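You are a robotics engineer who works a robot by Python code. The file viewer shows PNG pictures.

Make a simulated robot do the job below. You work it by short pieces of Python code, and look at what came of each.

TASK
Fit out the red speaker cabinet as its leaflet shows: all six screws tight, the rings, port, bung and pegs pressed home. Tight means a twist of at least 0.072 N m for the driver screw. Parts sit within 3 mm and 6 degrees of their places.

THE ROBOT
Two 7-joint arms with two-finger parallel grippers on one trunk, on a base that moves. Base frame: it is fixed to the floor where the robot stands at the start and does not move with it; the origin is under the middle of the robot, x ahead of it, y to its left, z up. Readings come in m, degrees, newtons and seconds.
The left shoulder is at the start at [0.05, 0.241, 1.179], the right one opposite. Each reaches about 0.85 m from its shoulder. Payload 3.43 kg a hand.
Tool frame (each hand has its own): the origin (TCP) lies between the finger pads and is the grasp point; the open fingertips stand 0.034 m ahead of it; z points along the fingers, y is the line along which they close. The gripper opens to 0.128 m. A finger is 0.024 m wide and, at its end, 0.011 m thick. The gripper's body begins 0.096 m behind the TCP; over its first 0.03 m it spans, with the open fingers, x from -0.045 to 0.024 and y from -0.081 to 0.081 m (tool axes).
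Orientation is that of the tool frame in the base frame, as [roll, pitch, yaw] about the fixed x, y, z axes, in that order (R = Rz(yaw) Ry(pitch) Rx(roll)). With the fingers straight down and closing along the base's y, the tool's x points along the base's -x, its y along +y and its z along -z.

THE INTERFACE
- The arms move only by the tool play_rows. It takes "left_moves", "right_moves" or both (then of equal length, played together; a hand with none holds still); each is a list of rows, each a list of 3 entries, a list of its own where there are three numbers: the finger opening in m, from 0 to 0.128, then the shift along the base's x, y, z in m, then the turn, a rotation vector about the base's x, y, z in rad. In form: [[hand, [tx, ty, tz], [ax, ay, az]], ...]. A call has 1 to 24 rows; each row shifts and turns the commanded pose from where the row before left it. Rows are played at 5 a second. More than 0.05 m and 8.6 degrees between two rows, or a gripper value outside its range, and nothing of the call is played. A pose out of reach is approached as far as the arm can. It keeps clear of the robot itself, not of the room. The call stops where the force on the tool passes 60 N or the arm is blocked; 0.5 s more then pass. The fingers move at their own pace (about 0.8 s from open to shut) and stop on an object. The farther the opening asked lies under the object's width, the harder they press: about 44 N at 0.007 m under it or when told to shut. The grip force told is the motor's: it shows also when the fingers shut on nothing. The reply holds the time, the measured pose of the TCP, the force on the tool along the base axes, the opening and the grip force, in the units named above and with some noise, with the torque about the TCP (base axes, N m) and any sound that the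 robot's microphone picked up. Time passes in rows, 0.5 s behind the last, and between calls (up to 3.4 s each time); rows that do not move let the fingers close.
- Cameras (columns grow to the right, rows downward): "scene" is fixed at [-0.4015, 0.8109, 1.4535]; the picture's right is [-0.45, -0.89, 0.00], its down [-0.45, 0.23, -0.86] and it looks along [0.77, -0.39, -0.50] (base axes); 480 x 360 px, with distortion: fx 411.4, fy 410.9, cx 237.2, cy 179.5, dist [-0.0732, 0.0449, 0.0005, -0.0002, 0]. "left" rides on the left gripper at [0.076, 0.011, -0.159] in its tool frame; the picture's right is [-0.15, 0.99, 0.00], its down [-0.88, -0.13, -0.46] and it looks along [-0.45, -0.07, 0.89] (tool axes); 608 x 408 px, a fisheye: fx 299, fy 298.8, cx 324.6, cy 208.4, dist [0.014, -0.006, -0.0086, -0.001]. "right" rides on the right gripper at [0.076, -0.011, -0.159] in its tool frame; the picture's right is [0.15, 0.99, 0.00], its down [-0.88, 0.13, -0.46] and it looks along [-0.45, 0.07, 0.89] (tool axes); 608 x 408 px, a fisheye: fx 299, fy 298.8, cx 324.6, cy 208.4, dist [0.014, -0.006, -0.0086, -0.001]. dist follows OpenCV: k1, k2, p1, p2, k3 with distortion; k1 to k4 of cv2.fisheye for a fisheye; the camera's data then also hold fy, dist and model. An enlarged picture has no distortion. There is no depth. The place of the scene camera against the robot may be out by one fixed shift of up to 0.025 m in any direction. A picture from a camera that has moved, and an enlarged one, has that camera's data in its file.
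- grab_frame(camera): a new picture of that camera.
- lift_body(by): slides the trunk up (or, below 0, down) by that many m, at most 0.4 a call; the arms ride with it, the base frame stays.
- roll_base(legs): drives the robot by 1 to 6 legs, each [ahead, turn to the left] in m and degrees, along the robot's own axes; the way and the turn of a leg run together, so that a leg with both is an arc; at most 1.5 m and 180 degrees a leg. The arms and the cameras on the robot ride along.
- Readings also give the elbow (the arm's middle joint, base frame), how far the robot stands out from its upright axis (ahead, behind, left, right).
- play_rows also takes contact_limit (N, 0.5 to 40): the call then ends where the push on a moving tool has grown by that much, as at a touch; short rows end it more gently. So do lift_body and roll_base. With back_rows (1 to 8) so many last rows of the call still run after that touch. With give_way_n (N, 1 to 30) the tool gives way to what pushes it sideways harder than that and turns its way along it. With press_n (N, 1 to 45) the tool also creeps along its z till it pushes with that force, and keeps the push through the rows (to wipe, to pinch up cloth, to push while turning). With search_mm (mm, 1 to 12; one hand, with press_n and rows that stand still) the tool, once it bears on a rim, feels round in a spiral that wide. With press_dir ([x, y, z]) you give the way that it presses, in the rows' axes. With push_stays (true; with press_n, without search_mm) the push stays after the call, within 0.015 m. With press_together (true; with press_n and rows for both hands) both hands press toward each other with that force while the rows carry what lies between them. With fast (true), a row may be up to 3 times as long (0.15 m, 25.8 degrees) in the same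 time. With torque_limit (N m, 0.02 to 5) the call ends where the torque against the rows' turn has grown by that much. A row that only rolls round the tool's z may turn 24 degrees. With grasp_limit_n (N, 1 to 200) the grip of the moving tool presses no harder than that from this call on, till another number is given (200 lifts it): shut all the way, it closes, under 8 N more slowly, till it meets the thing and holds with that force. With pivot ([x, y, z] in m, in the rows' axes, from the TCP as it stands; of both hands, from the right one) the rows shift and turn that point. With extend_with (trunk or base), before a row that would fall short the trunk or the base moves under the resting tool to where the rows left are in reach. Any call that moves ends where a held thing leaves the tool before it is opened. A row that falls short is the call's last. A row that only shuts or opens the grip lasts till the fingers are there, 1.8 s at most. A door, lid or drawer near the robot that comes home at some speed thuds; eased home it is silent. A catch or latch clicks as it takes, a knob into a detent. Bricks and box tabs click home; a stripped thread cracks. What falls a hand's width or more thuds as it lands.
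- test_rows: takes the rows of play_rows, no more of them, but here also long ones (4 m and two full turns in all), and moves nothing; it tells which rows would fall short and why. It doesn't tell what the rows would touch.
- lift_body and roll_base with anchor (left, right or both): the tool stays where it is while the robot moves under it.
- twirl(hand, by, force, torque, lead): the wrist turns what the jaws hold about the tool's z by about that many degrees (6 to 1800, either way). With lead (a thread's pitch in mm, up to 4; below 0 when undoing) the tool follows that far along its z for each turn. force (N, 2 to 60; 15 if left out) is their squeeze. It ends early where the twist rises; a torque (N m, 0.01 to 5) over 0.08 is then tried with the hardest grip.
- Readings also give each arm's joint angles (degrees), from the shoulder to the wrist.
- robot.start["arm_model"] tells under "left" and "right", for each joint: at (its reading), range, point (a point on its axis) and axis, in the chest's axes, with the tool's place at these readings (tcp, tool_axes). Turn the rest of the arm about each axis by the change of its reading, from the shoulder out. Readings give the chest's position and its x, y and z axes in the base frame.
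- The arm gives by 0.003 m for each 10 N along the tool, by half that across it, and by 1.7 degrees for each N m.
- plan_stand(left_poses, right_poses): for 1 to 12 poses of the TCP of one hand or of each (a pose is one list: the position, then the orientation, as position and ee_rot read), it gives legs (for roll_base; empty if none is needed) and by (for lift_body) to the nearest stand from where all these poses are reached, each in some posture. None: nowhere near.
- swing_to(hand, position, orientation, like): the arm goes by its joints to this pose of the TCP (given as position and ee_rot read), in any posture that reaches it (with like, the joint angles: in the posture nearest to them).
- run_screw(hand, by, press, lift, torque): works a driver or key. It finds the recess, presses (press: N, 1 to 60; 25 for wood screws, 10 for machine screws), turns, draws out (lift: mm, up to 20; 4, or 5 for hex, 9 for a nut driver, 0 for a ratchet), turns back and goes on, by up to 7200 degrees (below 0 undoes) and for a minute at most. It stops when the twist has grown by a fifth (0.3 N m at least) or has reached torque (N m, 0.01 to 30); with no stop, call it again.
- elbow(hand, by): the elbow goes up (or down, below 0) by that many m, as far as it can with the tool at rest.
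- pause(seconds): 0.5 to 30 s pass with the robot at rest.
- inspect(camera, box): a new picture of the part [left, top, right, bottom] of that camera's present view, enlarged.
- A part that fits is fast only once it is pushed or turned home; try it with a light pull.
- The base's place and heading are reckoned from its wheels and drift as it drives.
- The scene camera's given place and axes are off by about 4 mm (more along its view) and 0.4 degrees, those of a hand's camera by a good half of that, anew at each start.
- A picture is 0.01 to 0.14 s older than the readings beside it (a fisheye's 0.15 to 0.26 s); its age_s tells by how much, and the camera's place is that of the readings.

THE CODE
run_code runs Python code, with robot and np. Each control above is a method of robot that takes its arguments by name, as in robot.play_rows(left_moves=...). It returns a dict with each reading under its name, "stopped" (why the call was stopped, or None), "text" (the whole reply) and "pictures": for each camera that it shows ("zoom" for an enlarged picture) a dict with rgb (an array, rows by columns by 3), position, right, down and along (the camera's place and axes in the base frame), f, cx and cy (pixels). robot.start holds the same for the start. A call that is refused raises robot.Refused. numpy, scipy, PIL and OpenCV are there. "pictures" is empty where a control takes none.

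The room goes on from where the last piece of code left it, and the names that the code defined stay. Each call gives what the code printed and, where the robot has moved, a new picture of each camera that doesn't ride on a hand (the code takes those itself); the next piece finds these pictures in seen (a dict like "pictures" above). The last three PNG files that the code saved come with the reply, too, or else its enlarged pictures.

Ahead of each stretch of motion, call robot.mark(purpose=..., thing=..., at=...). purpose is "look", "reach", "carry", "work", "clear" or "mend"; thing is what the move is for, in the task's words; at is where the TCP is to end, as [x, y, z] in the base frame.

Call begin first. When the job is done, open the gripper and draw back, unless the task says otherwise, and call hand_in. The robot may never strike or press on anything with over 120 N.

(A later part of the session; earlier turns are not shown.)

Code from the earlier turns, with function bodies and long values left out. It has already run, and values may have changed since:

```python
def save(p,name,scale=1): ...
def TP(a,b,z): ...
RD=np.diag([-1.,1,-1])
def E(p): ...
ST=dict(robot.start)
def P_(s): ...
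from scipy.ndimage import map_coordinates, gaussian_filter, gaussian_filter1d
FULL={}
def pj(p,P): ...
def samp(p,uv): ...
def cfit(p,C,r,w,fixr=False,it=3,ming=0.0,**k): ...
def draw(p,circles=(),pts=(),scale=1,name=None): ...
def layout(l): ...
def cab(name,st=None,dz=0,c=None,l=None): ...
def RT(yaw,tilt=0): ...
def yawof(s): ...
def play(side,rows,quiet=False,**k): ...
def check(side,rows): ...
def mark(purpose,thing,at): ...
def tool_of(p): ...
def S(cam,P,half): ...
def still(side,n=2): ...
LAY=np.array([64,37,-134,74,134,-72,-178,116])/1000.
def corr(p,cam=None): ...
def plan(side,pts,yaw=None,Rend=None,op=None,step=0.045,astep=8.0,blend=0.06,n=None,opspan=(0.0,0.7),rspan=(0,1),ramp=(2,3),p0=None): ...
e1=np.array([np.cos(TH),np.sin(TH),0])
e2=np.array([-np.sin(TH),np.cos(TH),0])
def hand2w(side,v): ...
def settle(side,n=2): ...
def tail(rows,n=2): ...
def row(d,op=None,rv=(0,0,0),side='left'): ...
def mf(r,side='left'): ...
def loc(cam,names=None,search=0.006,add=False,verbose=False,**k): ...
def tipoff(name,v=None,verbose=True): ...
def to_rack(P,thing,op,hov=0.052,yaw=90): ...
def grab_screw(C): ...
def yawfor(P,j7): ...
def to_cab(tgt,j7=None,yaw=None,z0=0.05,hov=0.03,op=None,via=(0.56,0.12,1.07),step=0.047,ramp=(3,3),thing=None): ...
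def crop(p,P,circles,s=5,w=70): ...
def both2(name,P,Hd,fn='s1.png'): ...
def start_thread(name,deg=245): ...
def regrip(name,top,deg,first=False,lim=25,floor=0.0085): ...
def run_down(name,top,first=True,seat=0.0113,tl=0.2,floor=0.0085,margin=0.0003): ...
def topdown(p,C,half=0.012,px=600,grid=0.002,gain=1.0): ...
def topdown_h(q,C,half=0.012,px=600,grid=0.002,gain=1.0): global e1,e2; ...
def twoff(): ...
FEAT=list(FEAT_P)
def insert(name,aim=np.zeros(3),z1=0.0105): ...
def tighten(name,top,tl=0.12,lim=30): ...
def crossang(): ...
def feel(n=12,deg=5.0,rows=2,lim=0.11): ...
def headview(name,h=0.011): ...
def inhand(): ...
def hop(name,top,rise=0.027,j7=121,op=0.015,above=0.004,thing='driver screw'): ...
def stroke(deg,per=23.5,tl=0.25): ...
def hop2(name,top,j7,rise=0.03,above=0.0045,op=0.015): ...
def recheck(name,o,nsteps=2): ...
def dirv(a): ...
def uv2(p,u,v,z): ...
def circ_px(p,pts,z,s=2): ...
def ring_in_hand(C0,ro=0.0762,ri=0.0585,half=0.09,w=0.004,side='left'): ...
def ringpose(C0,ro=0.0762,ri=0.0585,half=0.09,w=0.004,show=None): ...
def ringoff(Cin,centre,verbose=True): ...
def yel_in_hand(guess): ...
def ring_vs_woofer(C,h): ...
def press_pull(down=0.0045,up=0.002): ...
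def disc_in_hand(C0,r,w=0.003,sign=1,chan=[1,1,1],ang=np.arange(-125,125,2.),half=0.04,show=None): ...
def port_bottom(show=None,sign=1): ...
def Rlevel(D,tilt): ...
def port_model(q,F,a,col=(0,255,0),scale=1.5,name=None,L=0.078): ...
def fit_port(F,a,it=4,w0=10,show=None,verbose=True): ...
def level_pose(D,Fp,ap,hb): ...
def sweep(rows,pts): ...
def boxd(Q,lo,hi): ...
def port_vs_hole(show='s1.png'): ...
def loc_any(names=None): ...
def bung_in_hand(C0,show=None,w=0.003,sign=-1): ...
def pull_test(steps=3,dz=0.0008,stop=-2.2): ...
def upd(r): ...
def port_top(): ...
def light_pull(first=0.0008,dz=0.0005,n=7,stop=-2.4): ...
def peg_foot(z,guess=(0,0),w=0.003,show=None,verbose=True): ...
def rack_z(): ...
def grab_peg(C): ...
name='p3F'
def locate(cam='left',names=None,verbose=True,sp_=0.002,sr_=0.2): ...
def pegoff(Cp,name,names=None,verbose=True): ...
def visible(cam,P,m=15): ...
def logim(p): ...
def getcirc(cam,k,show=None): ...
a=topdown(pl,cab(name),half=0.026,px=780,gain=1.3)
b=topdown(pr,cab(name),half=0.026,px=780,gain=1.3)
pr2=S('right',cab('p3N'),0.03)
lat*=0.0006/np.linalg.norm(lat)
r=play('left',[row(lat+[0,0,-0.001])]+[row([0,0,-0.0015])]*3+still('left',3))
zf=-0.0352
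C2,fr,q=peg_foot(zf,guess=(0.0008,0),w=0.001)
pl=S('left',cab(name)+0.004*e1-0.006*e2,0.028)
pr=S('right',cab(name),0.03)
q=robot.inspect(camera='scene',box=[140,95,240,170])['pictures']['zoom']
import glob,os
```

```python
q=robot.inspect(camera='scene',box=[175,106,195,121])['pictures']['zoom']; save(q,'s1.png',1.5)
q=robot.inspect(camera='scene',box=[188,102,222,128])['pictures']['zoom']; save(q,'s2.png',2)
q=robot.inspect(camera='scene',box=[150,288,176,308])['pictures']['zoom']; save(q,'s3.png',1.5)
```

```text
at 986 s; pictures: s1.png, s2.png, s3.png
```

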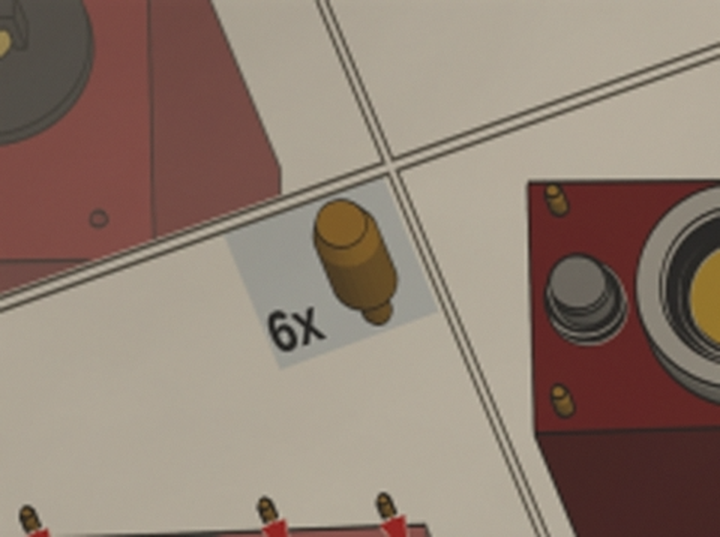

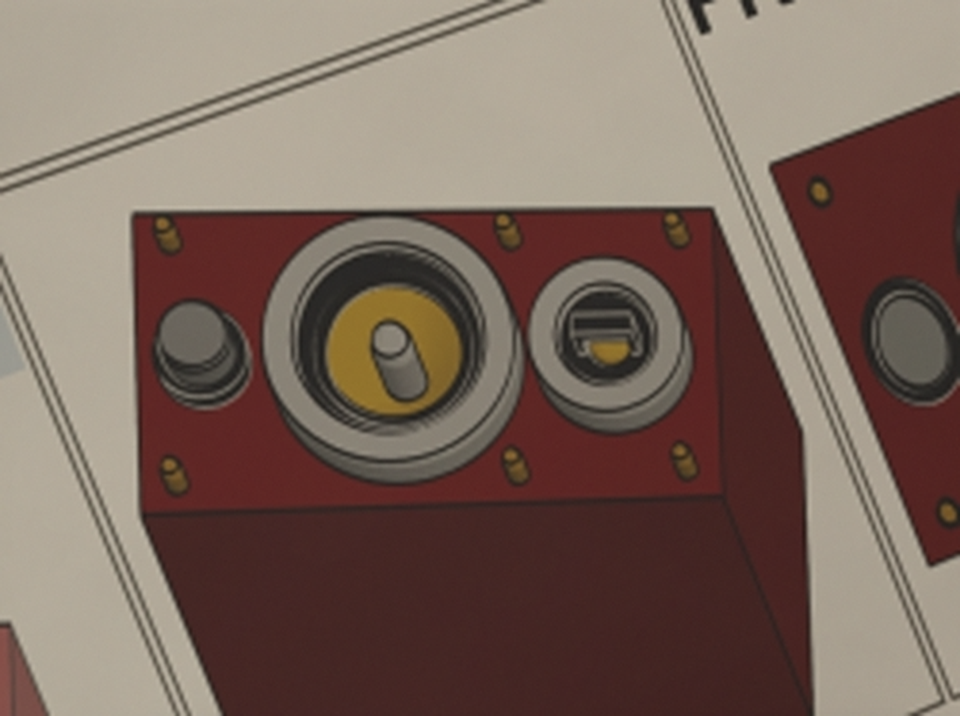

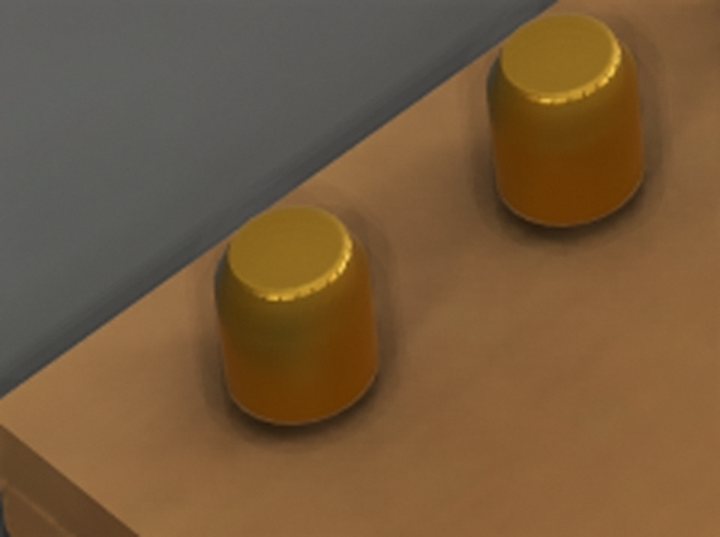

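```python
r=play('left',still('left',3),press_n=16,search_mm=2)
print(r['text'][-900:])
def look2(name):
    locate('left'); pl=S('left',cab(name),0.028); topdown(pl,cab(name),half=0.026,px=780,gain=1.3).save('s1.png')
    try:
        locate('right'); pr=S('right',cab(name),0.03); topdown(pr,cab(name),half=0.026,px=780,gain=1.3).save('s2.png')
    except Exception as e: print(e)
    tp,tR=tool_of(corr(FULL['left'],'left')); print('TCP over face',np.round(E(tp-cab(name))*1000,2),'reading',np.round(E(P_('left')-cab(name))*1000,2))
look2(name)
```

```text
** heard snap at 996.0
t 996.0 | left E [ 0.5776 -0.3396  1.0242] yaw 91.2 rot [-179.9   -0.1] F [-1.0, 1.8, 1.1] M [0.09, 0.04, 0.01] open 0.0114 grip 25.1 q [100 -13 -90  44 -82  95 -10] | left_mean force: [0.87, 0.17, 7.79] | right_mean force: [0.1, -0.07, -0.05] | left joints allow a turn about the tool's z of: [160.0, -180.0] | the left tool went since the first touch: [0.0002, 0.0, -0.0042] | heard: snap | stopped in row 3 (left hand): it sank and bears again, or is held from two sides; the commanded pose is now the measured one | STOPPED: stopped in row 3 (left hand): it sank and bears again, or is held from two sides; the commanded pose is now the measured one

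left_elbow: [0.4845, 0.1369, 1.2298]
right_position: [0.5544, -0.3772, 1.1389]
right_ee_rot: [-179.8, 0.3, 173.8]
right_ft_force: [-0.1, -0.2, 0.1]
right_mean force: [0.1, -0.07, -0.05]
right_moment: [-0.02, 0.0, -0.01]
right_opening: 0.0518
right_grip_force: 0.0
right_joint angles: [122.9, 66.2, -94.9, 100.5, -71.9, 112.0, -135.3]
right_elbow: [0.325, -0.5314, 1.2543]
left joints allow a turn about the tool's z of: [160.0, -180.0]
the left tool went since the first touch: [0.0002, 0.0, -0.0042]
trunk travel left (down, up): [-0.351, 0.05]
robot x, y, heading: [0.1462, -0.0227, 1.1]
stands out: [0.587, 0.28, 0.302, 0.579]
chest position: [0.1436, -0.0211, 1.1799]
chest axes: [[0.9998, 0.0212, 0.0004], [-0.0212, 0.9998, -0.0002], [-0.0004, 0.0002, 1.0]]
heard: snap
stopped in row 3 (left hand): it sank and bears again, or is held from two sides; the commanded pose is now the measured one
left ['p3N'] [('T', 113)] dt [ 0.9 -0.5 -1. ] dr [ 0.03 -0.05  0.23] res 0.1
right ['p2N', 'p2F', 'p3N'] [('T', 102)] dt [-0.1  2.7  0.8] dr [-0.04  0.05  0.23] res 1.8
TCP over face [-0.16  1.38 35.28] reading [-2.06  0.34 35.33]
at 996 s; pictures: scene, s1.png, s2.png
```

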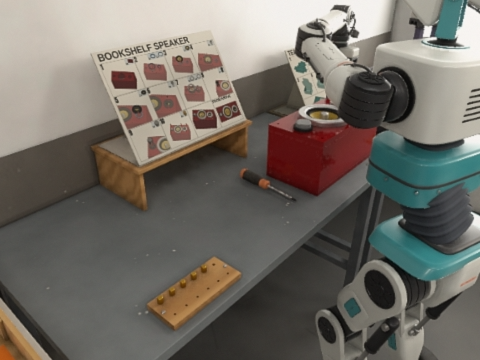

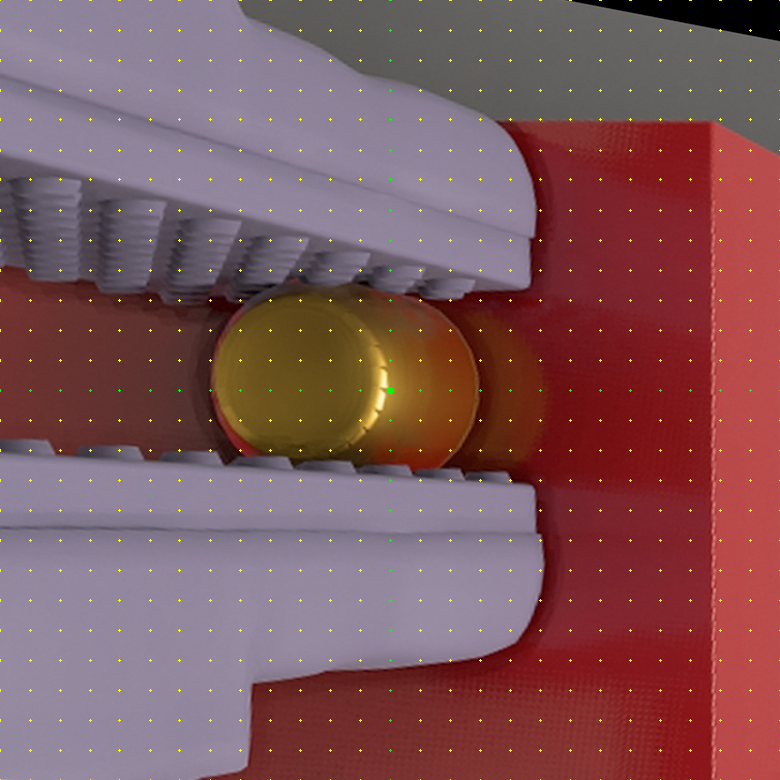

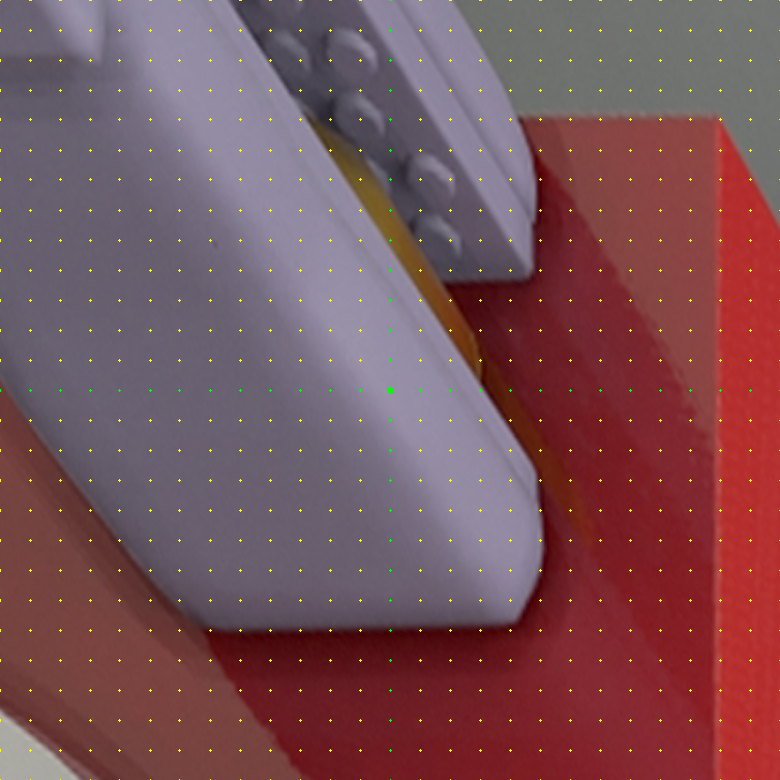

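```python
ok=light_pull(first=0.0012,dz=0.0007,n=5,stop=-2.4); print(ok)
look2(name)
```

```text
pull [-2.44  0.32 -2.02] 
  pull [-2.55  0.22 -1.92] 
  pull [-1.03  0.58 -5.16] 
True
left ['p3N'] [('T', 115)] dt [ 1.  -0.6 -1. ] dr [ 0.04 -0.04  0.24] res 0.1
right ['p2N', 'p2F', 'p3N'] [('T', 101)] dt [0.8 2.4 0.8] dr [-0.16  0.09  0.13] res 1.6
TCP over face [-0.14  1.38 35.3 ] reading [-2.06  0.34 35.33]
at 999 s; pictures: scene, s1.png, s2.png
```

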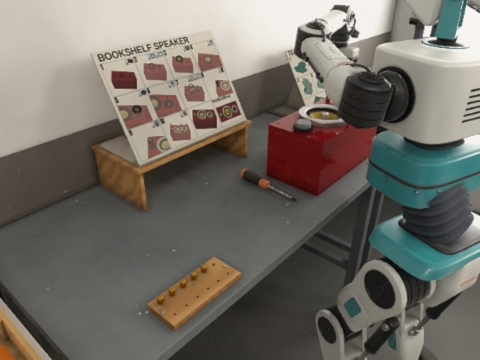

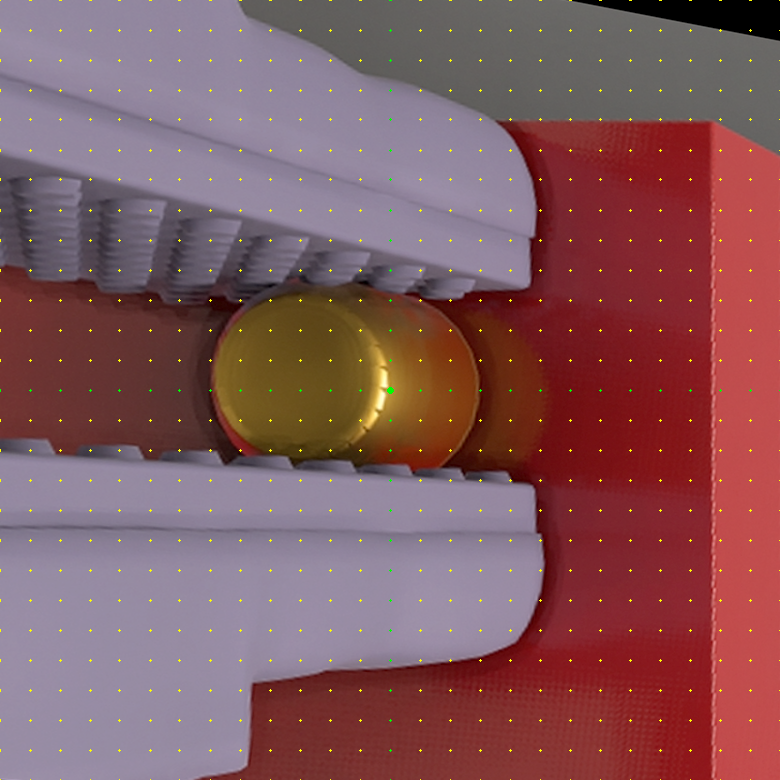

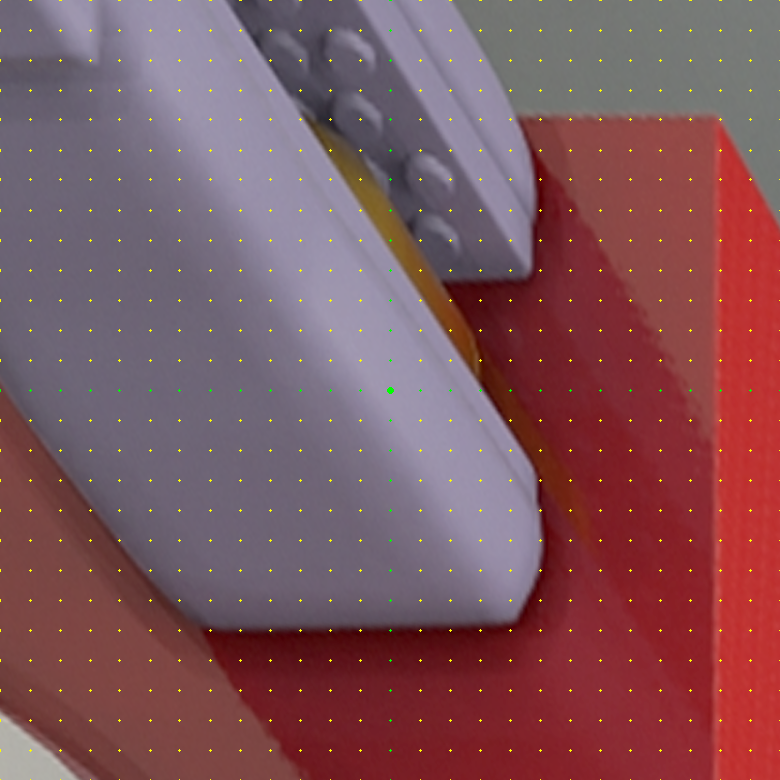

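```python
DONE=['p3F']; FEAT=[f_ for f_ in FEAT if f_ not in DONE]
def let_go(op=0.028,down=0.002):
    mark('clear','gold peg',P_('left')+[0,0,0.04])
    r=play('left',[row([0,0,-down]),row([0,0,0],op=op),row([0,0,0],op=op)],quiet=True); print('open',ST['left_opening'],ST['left_ft_force'])
    return r
let_go()
PEG=[TP(0.4223,0.4086+0.0298*k,0.851) for k in range(6)]
k=1
r=to_rack(PEG[k],'gold peg',0.028,hov=0.048); print(r['stopped'])
z0=rack_z(); print(z0); C,fr,q=peg_foot(z0+0.0019,show='s1.png')
save(FULL['left'],'s2.png',1.5)
```

```text
open 0.0283 [0.4, 0.9, 2.2]
t 1004.5 | left E [0.4255 0.4408 0.8982] yaw 90.1 rot [179.9  -0.2] F [0.4, 0.2, 0.0] M [0.01, 0.0, -0.02] open 0.0285 grip 0.1 q [  93  139 -100  117  -95   84  -90] | left_mean force: [-0.12, -0.15, -0.16] | right_mean force: [-0.09, 0.08, 0.04] | left joints allow a turn about the tool's z of: [80.0, -260.0]
None
-0.06387606047453975
foot [ -2.75   3.07 -61.98] res 0.02 fr 1.00 free r 6.41
at 1005 s; pictures: scene, s1.png, s2.png
```

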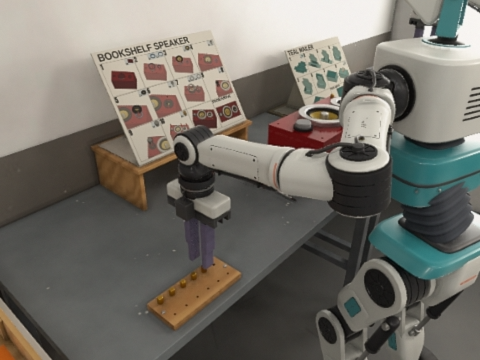

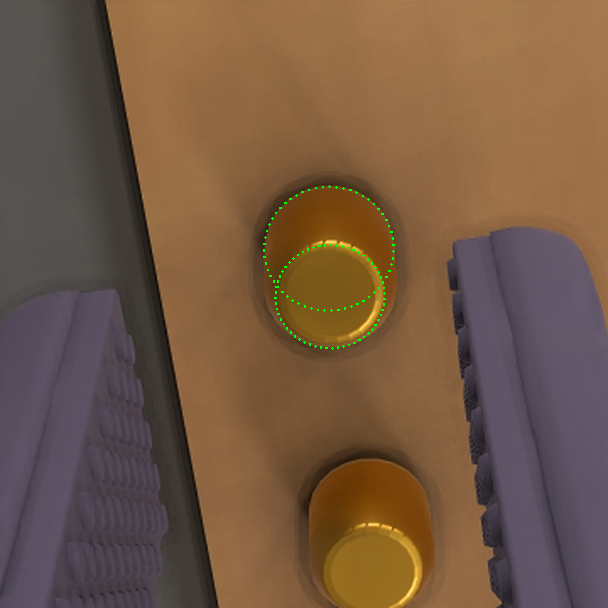

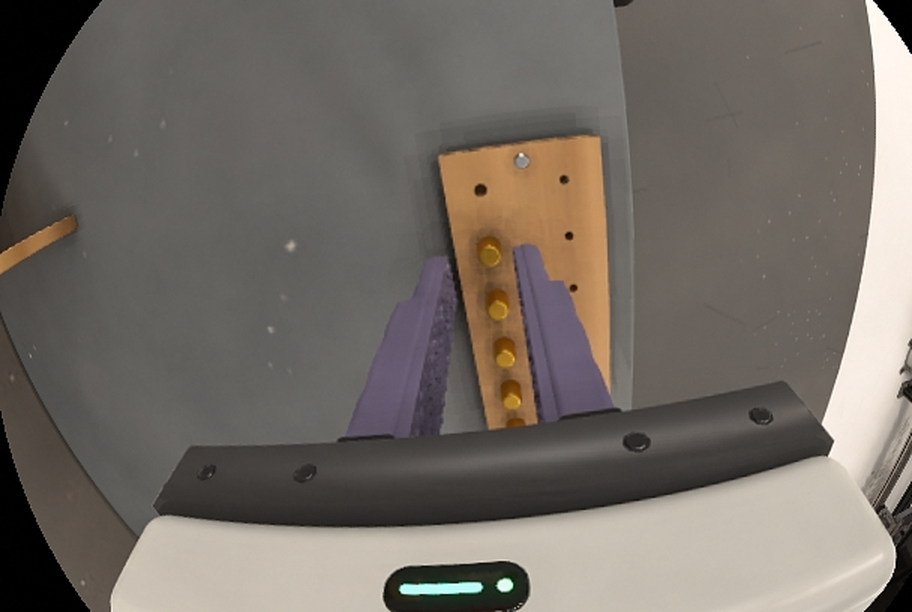

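```python
ZG=-0.0360
def come_down(C):
    d=hand2w('left',[C[0],C[1],0]); d[2]=C[2]-ZG
    lat=d*[1,1,0]; dz=d*[0,0,1]
    r=play('left',tail([row(lat*0.7+dz*0.35),row(lat*0.3+dz*0.4),row(dz*0.25)],3),quiet=True); assert not r['stopped']
    z0=rack_z(); C,fr,q=peg_foot(z0+0.0019,w=0.0012,guess=(0,0),show='s1.png')
    if fr<0.8: C,fr,q=peg_foot(z0+0.0019,show='s1.png')
    return C,fr
C,fr=come_down(C)
```

```text
foot [ -0.82   0.25 -36.94] res 0.29 fr 0.55 free r 5.08
foot [  1.15  -2.46 -36.94] res 0.02 fr 1.00 free r 6.47
at 1006 s; pictures: scene, s1.png
```

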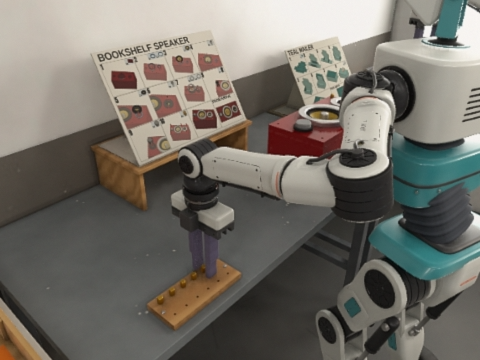

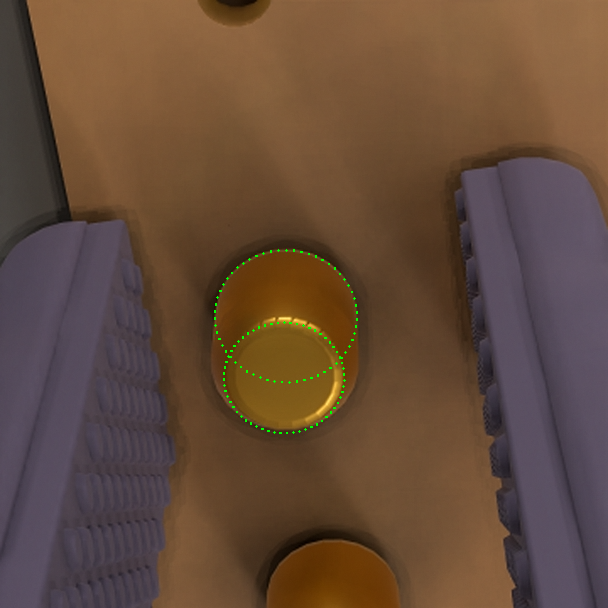

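```python
def grab_peg(C,g=0.8):
    d=hand2w('left',[C[0]*g,C[1]*g,0]); d[2]=(C[2]-ZG)*0.8
    r=play('left',([row(d),row([0,0,0])] if np.abs(d).max()>0.0005 else [])+[row([0,0,0],op=0.004)]*2,grasp_limit_n=25,quiet=True)
    print('opening',ST['left_opening'],ST['left_grip_force'],ST['left_ft_force']); assert 0.0105<ST['left_opening']<0.0135
    return rack_z()+0.0019
zf=grab_peg(C); print(zf, np.round(E(P_('left')),4))
C,fr,q=peg_foot(zf,w=0.001,guess=(0.0003,0),show='s1.png')
```

```text
opening 0.012 24.4 [0.7, -0.7, -0.1]
-0.036558896716197734 [0.421  0.4364 0.8722]
foot [ -0.31  -0.18 -36.56] res 0.03 fr 0.91 free r 6.30
at 1008 s; pictures: scene, s1.png
```

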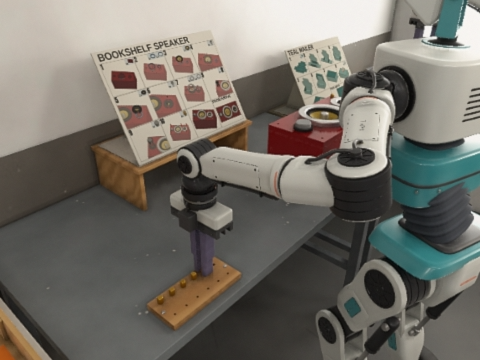

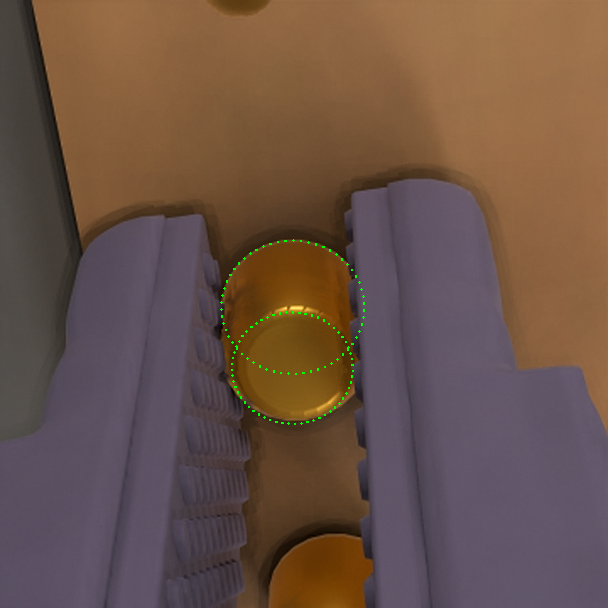

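```python
def carry_peg(name,C,yaw=90,h=0.024):
    tgt=cab(name,dz=-C[2]+h)-RT(yaw)@RD@np.array([C[0],C[1],0])
    mark('carry','gold peg',cab(name,dz=-C[2]))
    p0=P_('left')+[0,0,0.017]; y0=yawof('left'); a=E(tgt)[0]
    via=TP(0.5*(a+0.53),max(0.12,E(tgt)[1]+0.16),1.082)
    rows=plan('left',[p0+[0,0,0.045],TP(0.47 if a<0.5 else 0.5,E(p0)[1]-0.07,1.01),via,tgt+[0,0,0.035],tgt],yaw=(yaw-y0,),blend=0.08,ramp=(3,3),step=0.049,rspan=(0.07,0.95),p0=p0)
    lift=[row([0,0,z]) for z in (0.002,0.004,0.005,0.006)]
    if not check('left',lift+rows): raise RuntimeError('reach')
    r=play('left',lift,contact_limit=8,quiet=True); assert not r['stopped'],r['stopped']
    r=play('left',tail(rows,min(3,max(0,24-len(rows))))); assert not r['stopped'],r['stopped']
    if len(rows)>21: settle('left',2)
    return r
name='p3N'
r=carry_peg(name,C)
Cp,fr,q=peg_foot(zf,w=0.001,guess=C[:2],show='s1.png')
o,tR=pegoff(Cp,name)
save(FULL['left'],'s2.png',1.5)
```

```text
t 1014.0 | left E [ 0.4331 -0.3375  1.0505] yaw 90.1 rot [-179.9    0.3] F [0.3, 0.0, 0.3] M [0.0, 0.03, -0.03] open 0.0120 grip 23.8 q [105 -12 -87  72 -76  94  16] | left_mean force: [0.14, 0.37, -0.3] | right_mean force: [-0.26, 0.0, -0.08] | left joints allow a turn about the tool's z of: [190.0, -160.0]
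foot [ -0.32  -0.16 -36.56] res 0.04 fr 0.87 free r 6.18
left ['p2F', 'p3N'] [('T', 88)] dt [1.9 1.2 0.6] dr [-0.02  0.02  0.22] res 0.3
   off [ 2.79  2.82 25.53] tilt [ 0.18 -0.1 ] z by reading 25.1
at 1014 s; pictures: scene, s1.png, s2.png
```

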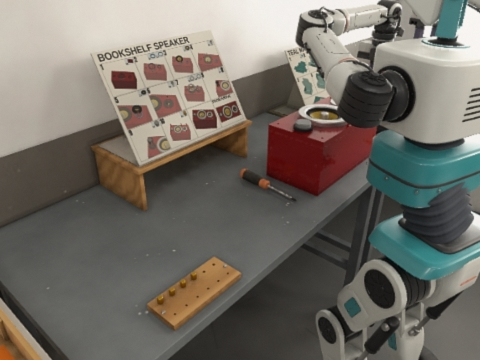

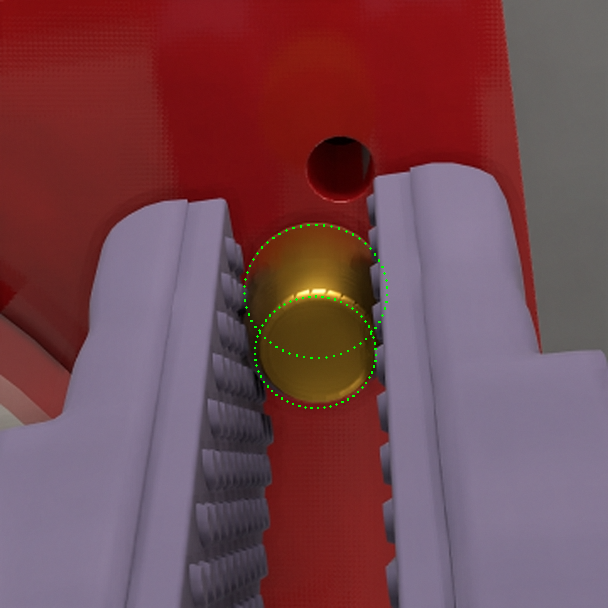

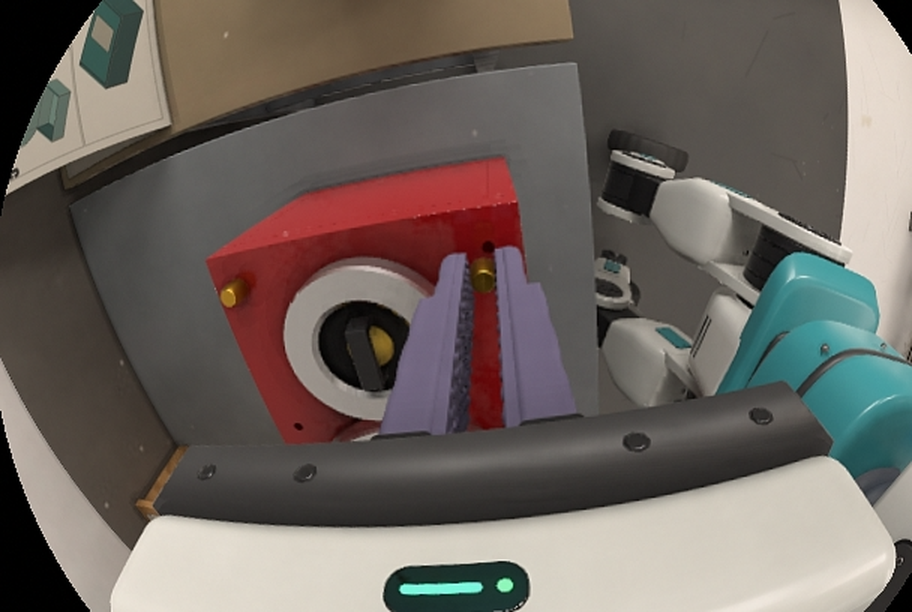

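```python
def edge_line(p,A,B,w=0.003,n=40):
    A=np.asarray(A); B=np.asarray(B); t=(B-A)/np.linalg.norm(B-A); nn=np.array([-t[1],t[0],0])
    pxs=np.linalg.norm(A-p['position'])/p['f']; rr=np.arange(-w,w,pxs/3)
    P0=A+np.linspace(0,1,n)[:,None]*(B-A); P=P0[:,None,:]+rr[None,:,None]*nn
    I=samp(p,pj(p,P)); ok=~np.isnan(I).any((1,2)); I=np.nan_to_num(I)
    red=(I[...,0]>1.35*I[...,2]); ok&=red[:,:5].all(1)|red[:,-5:].all(1)
    G=np.linalg.norm(gaussian_filter1d(I,4,axis=1,order=1,mode='nearest'),axis=2); k=G.argmax(1); ok&=(k>2)&(k<len(rr)-3)&(G.max(1)>0.8)
    if ok.sum()<8: return None
    off=rr[k][ok]; m=np.median(off); inl=np.abs(off-m)<0.00035
    if inl.sum()<8: return None
    return (P0[ok]+off[:,None]*nn)[inl],float(np.mean(off[inl])),nn
def edges_near(name):
    u,v=layout(LAY)[name]; su=np.sign(u); out={}
    out['side']=(cab((su*0.092,v-0.04 if name[1]!='3' else v-0.021)),cab((su*0.092,v-0.008 if name[1]!='3' else v-0.008)))
    if name[1]=='3': out['end']=(cab((u-0.016,-0.2)),cab((u+0.016,-0.2)))
    return out
def edge_offs(name,show=None):
    p=S('left',cab(name)-0.012*e2,0.03); res={}; pts=[]
    for k_,(A,B) in edges_near(name).items():
        g=edge_line(p,A,B)
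        if g is not None: res[k_]=g[1]*g[2]; pts+=list(g[0])
    Ch,rh,res_,fr,Q=cfit(p,cab(name),0.00335,0.001,chan=[1,0,0],sign=1)
    if show: draw(p,[(cab(name),0.00335)],pts,name=show)
    print({k_:np.round(E(v_)*1000,2) for k_,v_ in res.items()},'hole',np.round(E(Ch-cab(name))*1000,2),round(rh*1000,2),round(fr,2))
    return res,Ch-cab(name)
EO,hh=edge_offs(name,show='s1.png')
d=-(o-hh)*[0.85,0.85,1]+[0,0,0.0115]
r=play('left',tail([row(d*[0.7,0.7,0.5]),row(d*[0.3,0.3,0.35]),row(d*[0,0,0.15])],3),contact_limit=3,quiet=True); print(r['stopped'],mf(r))
o,tR=pegoff(Cp,name); EO2,h2=edge_offs(name,show='s2.png')
```

```text
{'side': array([ 0.04, -0.  , -0.  ]), 'end': array([0.  , 0.29, 0.  ])} hole [-0.02  0.05  0.  ] 3.36 0.96
None [-0.11  0.2   0.59]
left ['p2F'] [('T', 87)] dt [0.6 1.6 0. ] dr [-0.09  0.08  0.08] res 0.3
   off [-0.15  0.42 11.78] tilt [ 0.23 -0.02] z by reading 10.5
{'side': array([ 0.11, -0.  , -0.  ]), 'end': array([0.  , 0.34, 0.  ])} hole [-0.02  0.78  0.  ] 3.98 0.8
at 1016 s; pictures: scene, s1.png, s2.png
```

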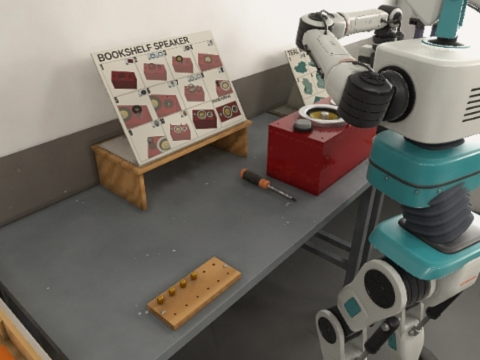

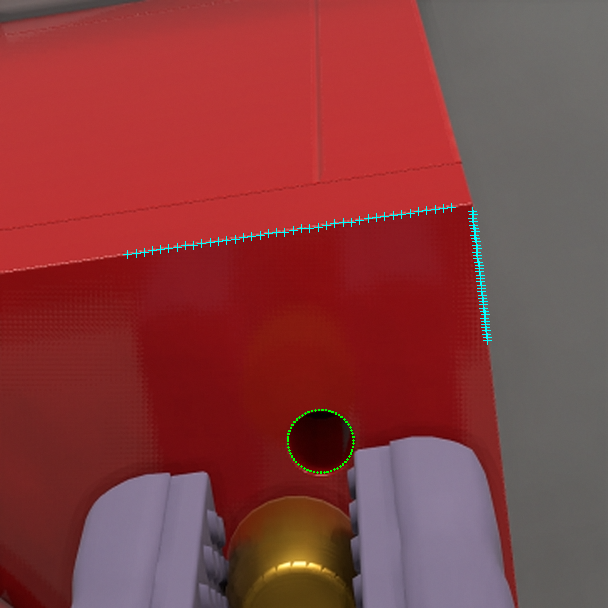

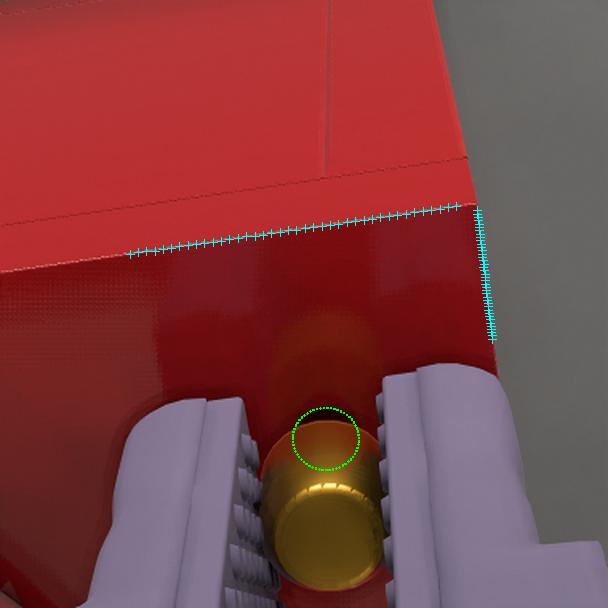

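```python
def lower_in(o,lim=4):
    mark('work','gold peg',P_('left')-o)
    lat=-o*[1,1,0]*0.7; n=int(np.ceil((o[2]-0.001)/0.0025))
    r=play('left',[row(lat+[0,0,-0.002])]+[row([0,0,-(o[2]-0.002)/n])]*n+still('left',3),contact_limit=lim,quiet=True); print(r['stopped'],mf(r),r['left_moment'])
    return r
o_=o-(EO2['side']-EO['side'])-(EO2['end']-EO['end'])-hh
r=lower_in(o_)
o,tR=pegoff(Cp,name); EO3,_=edge_offs(name,show='s1.png')
```

```text
stopped in row 5 (left hand): the force on the tool changed by as much as was asked; the commanded pose now lies on the row's line, as far along as the tool got [ 0.9 -0.7 -0.4] [0.02, 0.03, -0.01]
left [] [('T', 86)] dt [-0.   0.1  0.3] dr [ 0.03 -0.01  0.02] res 0.0
   off [-0.18 -0.03  6.51] tilt [ 0.32 -0.08] z by reading 5.2
{'side': array([-0.13,  0.  ,  0.  ]), 'end': array([0.  , 0.49, 0.  ])} hole [-0.22 -0.81  0.  ] 3.27 0.63
at 1017 s; pictures: scene, s1.png
```

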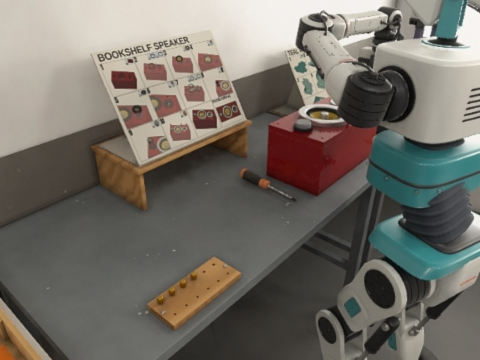

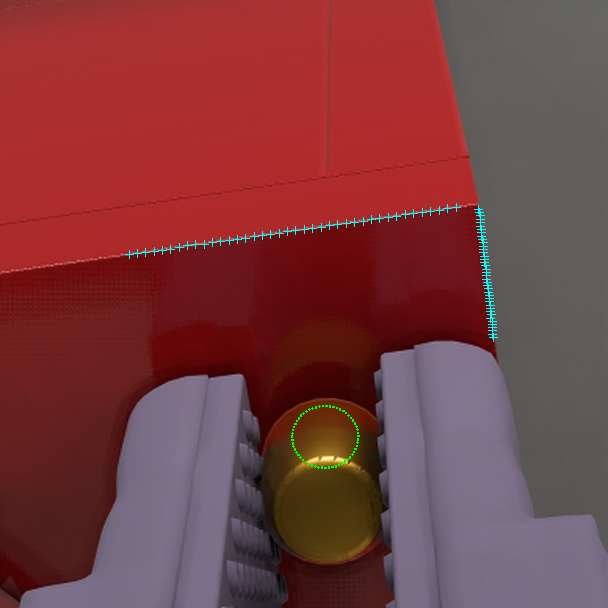

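```python
r=play('left',still('left',6),press_n=15); print(mf(r))
o,tR=pegoff(Cp,name); look2(name)
```

```text
** heard snap at 1018.4
t 1018.4 | left E [ 0.4299 -0.3405  1.0265] yaw 90.1 rot [-179.8   -0.1] F [-0.3, 1.1, 15.5] M [-0.01, -0.02, -0.02] open 0.0120 grip 23.4 q [103 -13 -89  73 -78  92  17] | left_mean force: [-0.14, 1.03, 9.46] | right_mean force: [-0.13, -0.02, 0.08] | left joints allow a turn about the tool's z of: [190.0, -160.0] | heard: snap
[-0.14  1.03  9.46]
left [] [('T', 86)] dt [0.4 0.6 0.9] dr [ 0.07  0.03 -0.1 ] res 0.0
   off [-0.29  0.22  0.46] tilt [-0.02 -0.22] z by reading 1.1
left [] [('T', 86)] dt [0.4 0.6 0.9] dr [ 0.07  0.03 -0.1 ] res 0.0
no features
TCP over face [-0.58  0.55 37.02] reading [-1.74 -0.71 37.63]
at 1018 s; pictures: scene, s1.png
```

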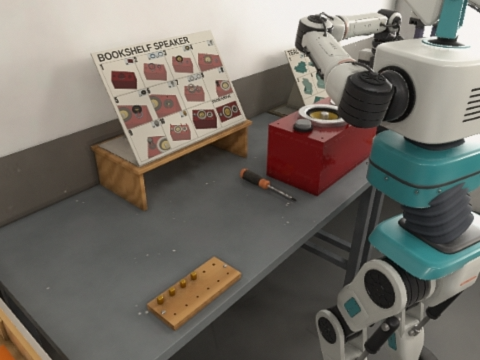

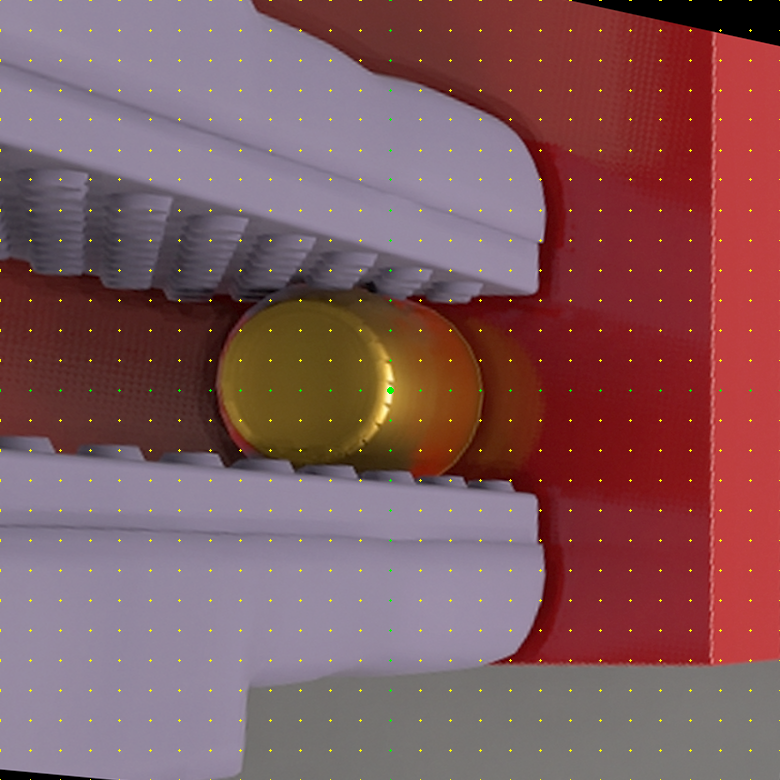

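```python
ok=light_pull(first=0.0058,dz=0.0009,n=5,stop=-2.4); print(ok)
o,tR=pegoff(Cp,name); look2(name)
```

```text
pull [0.04 0.47 2.62] 
  pull [0.74 1.76 0.25] 
  pull [-0.29  3.45 -2.07] 
  pull [-0.64  3.3  -3.75] 
True
left [] [('T', 86)] dt [-0.1 -0.7  0.9] dr [ 0.04 -0.01 -0.02] res 0.0
   off [0.02 0.22 0.13] tilt [ 0.65 -0.13] z by reading 1.2
left [] [('T', 86)] dt [-0.1 -0.7  0.9] dr [ 0.04 -0.01 -0.01] res 0.0
no features
TCP over face [-0.22  0.12 36.69] reading [-1.66 -1.06 37.73]
at 1022 s; pictures: scene, s1.png
```

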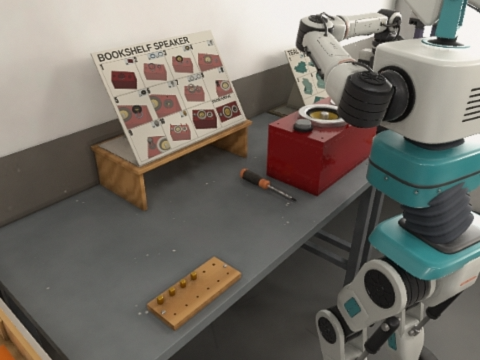

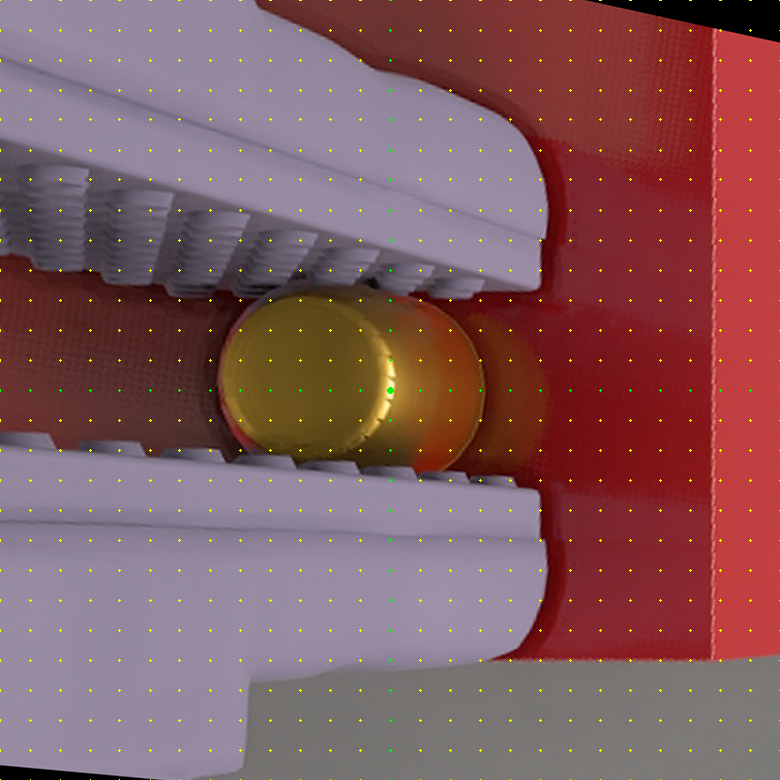

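```python
DONE.append('p3N'); FEAT=[f_ for f_ in FEAT if f_ not in DONE]
let_go(down=0.0022)
PEG=[TP(0.4213,0.4065+0.0298*k,0.851) for k in range(6)]
k=2
r=to_rack(PEG[k],'gold peg',0.028,hov=0.048); print(r['stopped'])
z0=rack_z(); print(z0); C,fr,q=peg_foot(z0+0.0019,show='s1.png')
print(np.round(E(P_('left')+hand2w('left',C)),4))
```

```text
open 0.0275 [0.5, 0.1, 0.3]
t 1027.8 | left E [0.4251 0.4656 0.9001] yaw 89.9 rot [179.6  -0.1] F [-0.6, 0.8, 0.3] M [0.05, 0.03, 0.02] open 0.0275 grip 0.1 q [ 91 138 -99 112 -94  83 -95] | left_mean force: [0.41, 0.23, -0.09] | right_mean force: [-0.17, -0.15, 0.17] | left joints allow a turn about the tool's z of: [70.0, -270.0]
None
-0.06636957819999567
foot [  0.06   1.79 -64.47] res 0.02 fr 1.00 free r 6.45
[0.4228 0.4656 0.8356]
at 1028 s; pictures: scene, s1.png
```

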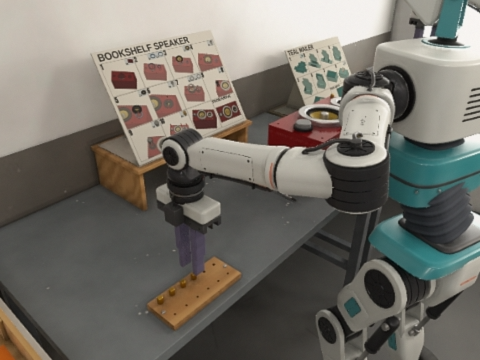

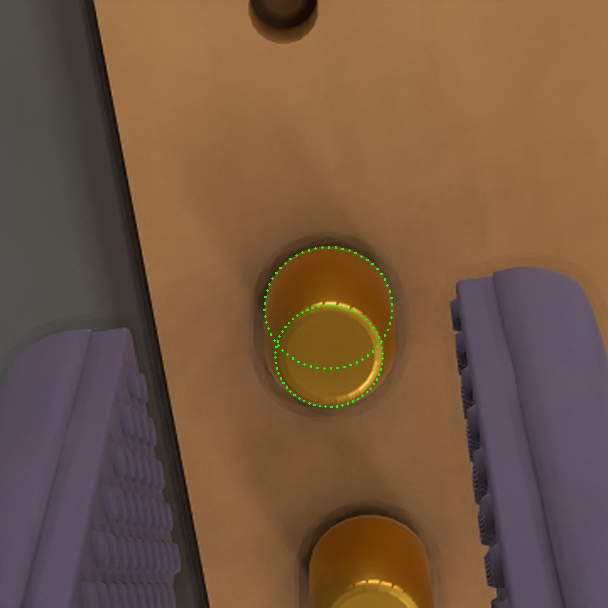

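```python
def come_down(C,bias=(0,0.0015)):
    d=hand2w('left',[C[0]-bias[0],C[1]-bias[1],0]); d[2]=C[2]-ZG
    lat=d*[1,1,0]; dz=d*[0,0,1]
    r=play('left',tail([row(lat*0.7+dz*0.35),row(lat*0.3+dz*0.4),row(dz*0.25)],3),quiet=True); assert not r['stopped']
    z0=rack_z(); C,fr,q=peg_foot(z0+0.0019,show='s1.png')
    return C,fr
C,fr=come_down(C)
assert fr>0.8 and np.abs(C[:2]).max()<0.004
zf=grab_peg(C); print(zf, np.round(E(P_('left')),4))
C,fr,q=peg_foot(zf,w=0.001,guess=(C[0]*0.2,0),show='s2.png')
```

```text
foot [ -0.4    0.27 -35.85] res 0.02 fr 1.00 free r 6.45
opening 0.0114 22.6 [-0.7, -0.4, 0.4]
-0.035851021798946406 [0.4211 0.4663 0.8715]
foot [ -0.23   0.   -35.85] res 0.03 fr 0.93 free r 6.29
at 1031 s; pictures: scene, s1.png, s2.png
```

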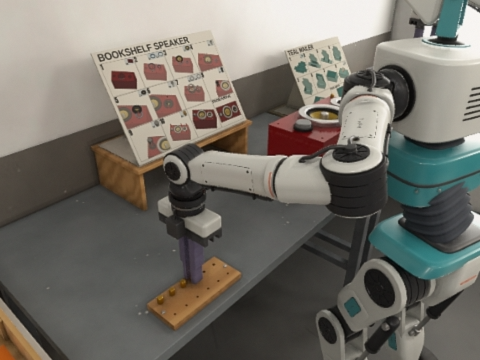

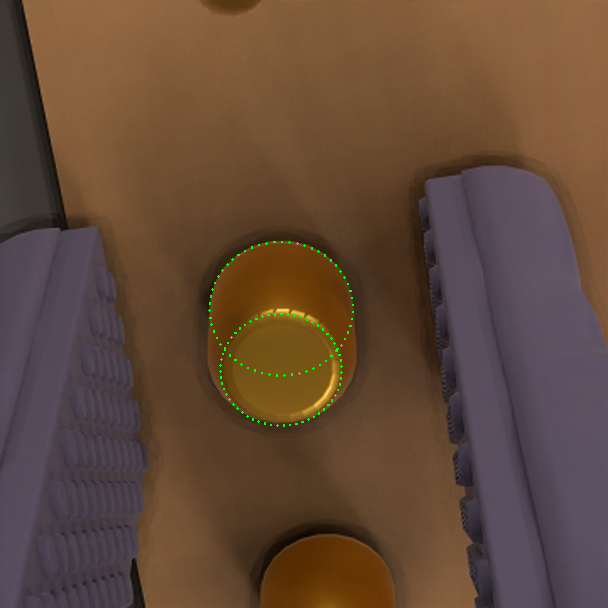

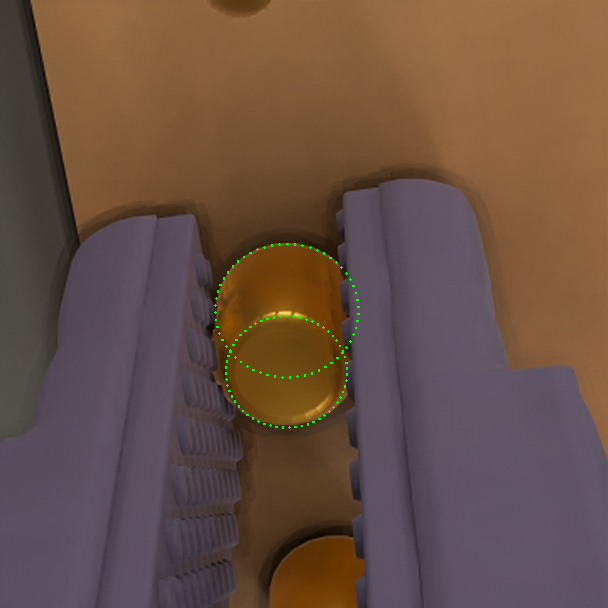

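```python
name='p2F'
r=carry_peg(name,C,yaw=125)
Cp,fr,q=peg_foot(zf,w=0.001,guess=C[:2])
o,tR=pegoff(Cp,name)
save(FULL['left'],'s2.png',1.5)
EO,hh=edge_offs(name,show='s1.png')
```

```text
t 1036.7 | left E [ 0.5822 -0.2334  1.0481] yaw 125.1 rot [-179.8    0.1] F [-0.9, -0.1, -1.7] M [-0.01, 0.0, -0.01] open 0.0113 grip 22.7 q [102  10 -88  77 -79  97  33] | left_mean force: [0.08, -0.41, -0.32] | right_mean force: [0.4, -0.1, 0.09] | left joints allow a turn about the tool's z of: [200.0, -140.0]
foot [ -0.33   0.18 -35.85] res 0.03 fr 0.82 free r 6.24
left ['p2N'] [('T', 120)] dt [-0.3 -0.   0.8] dr [-0.06 -0.02  0.01] res 0.2
   off [ 4.2   3.05 23.37] tilt [ 0.09 -0.1 ] z by reading 23.4
{'side': array([-0.24,  0.  ,  0.  ])} hole [-0.62 -0.63  0.  ] 3.36 0.6
at 1037 s; pictures: scene, s2.png, s1.png
```

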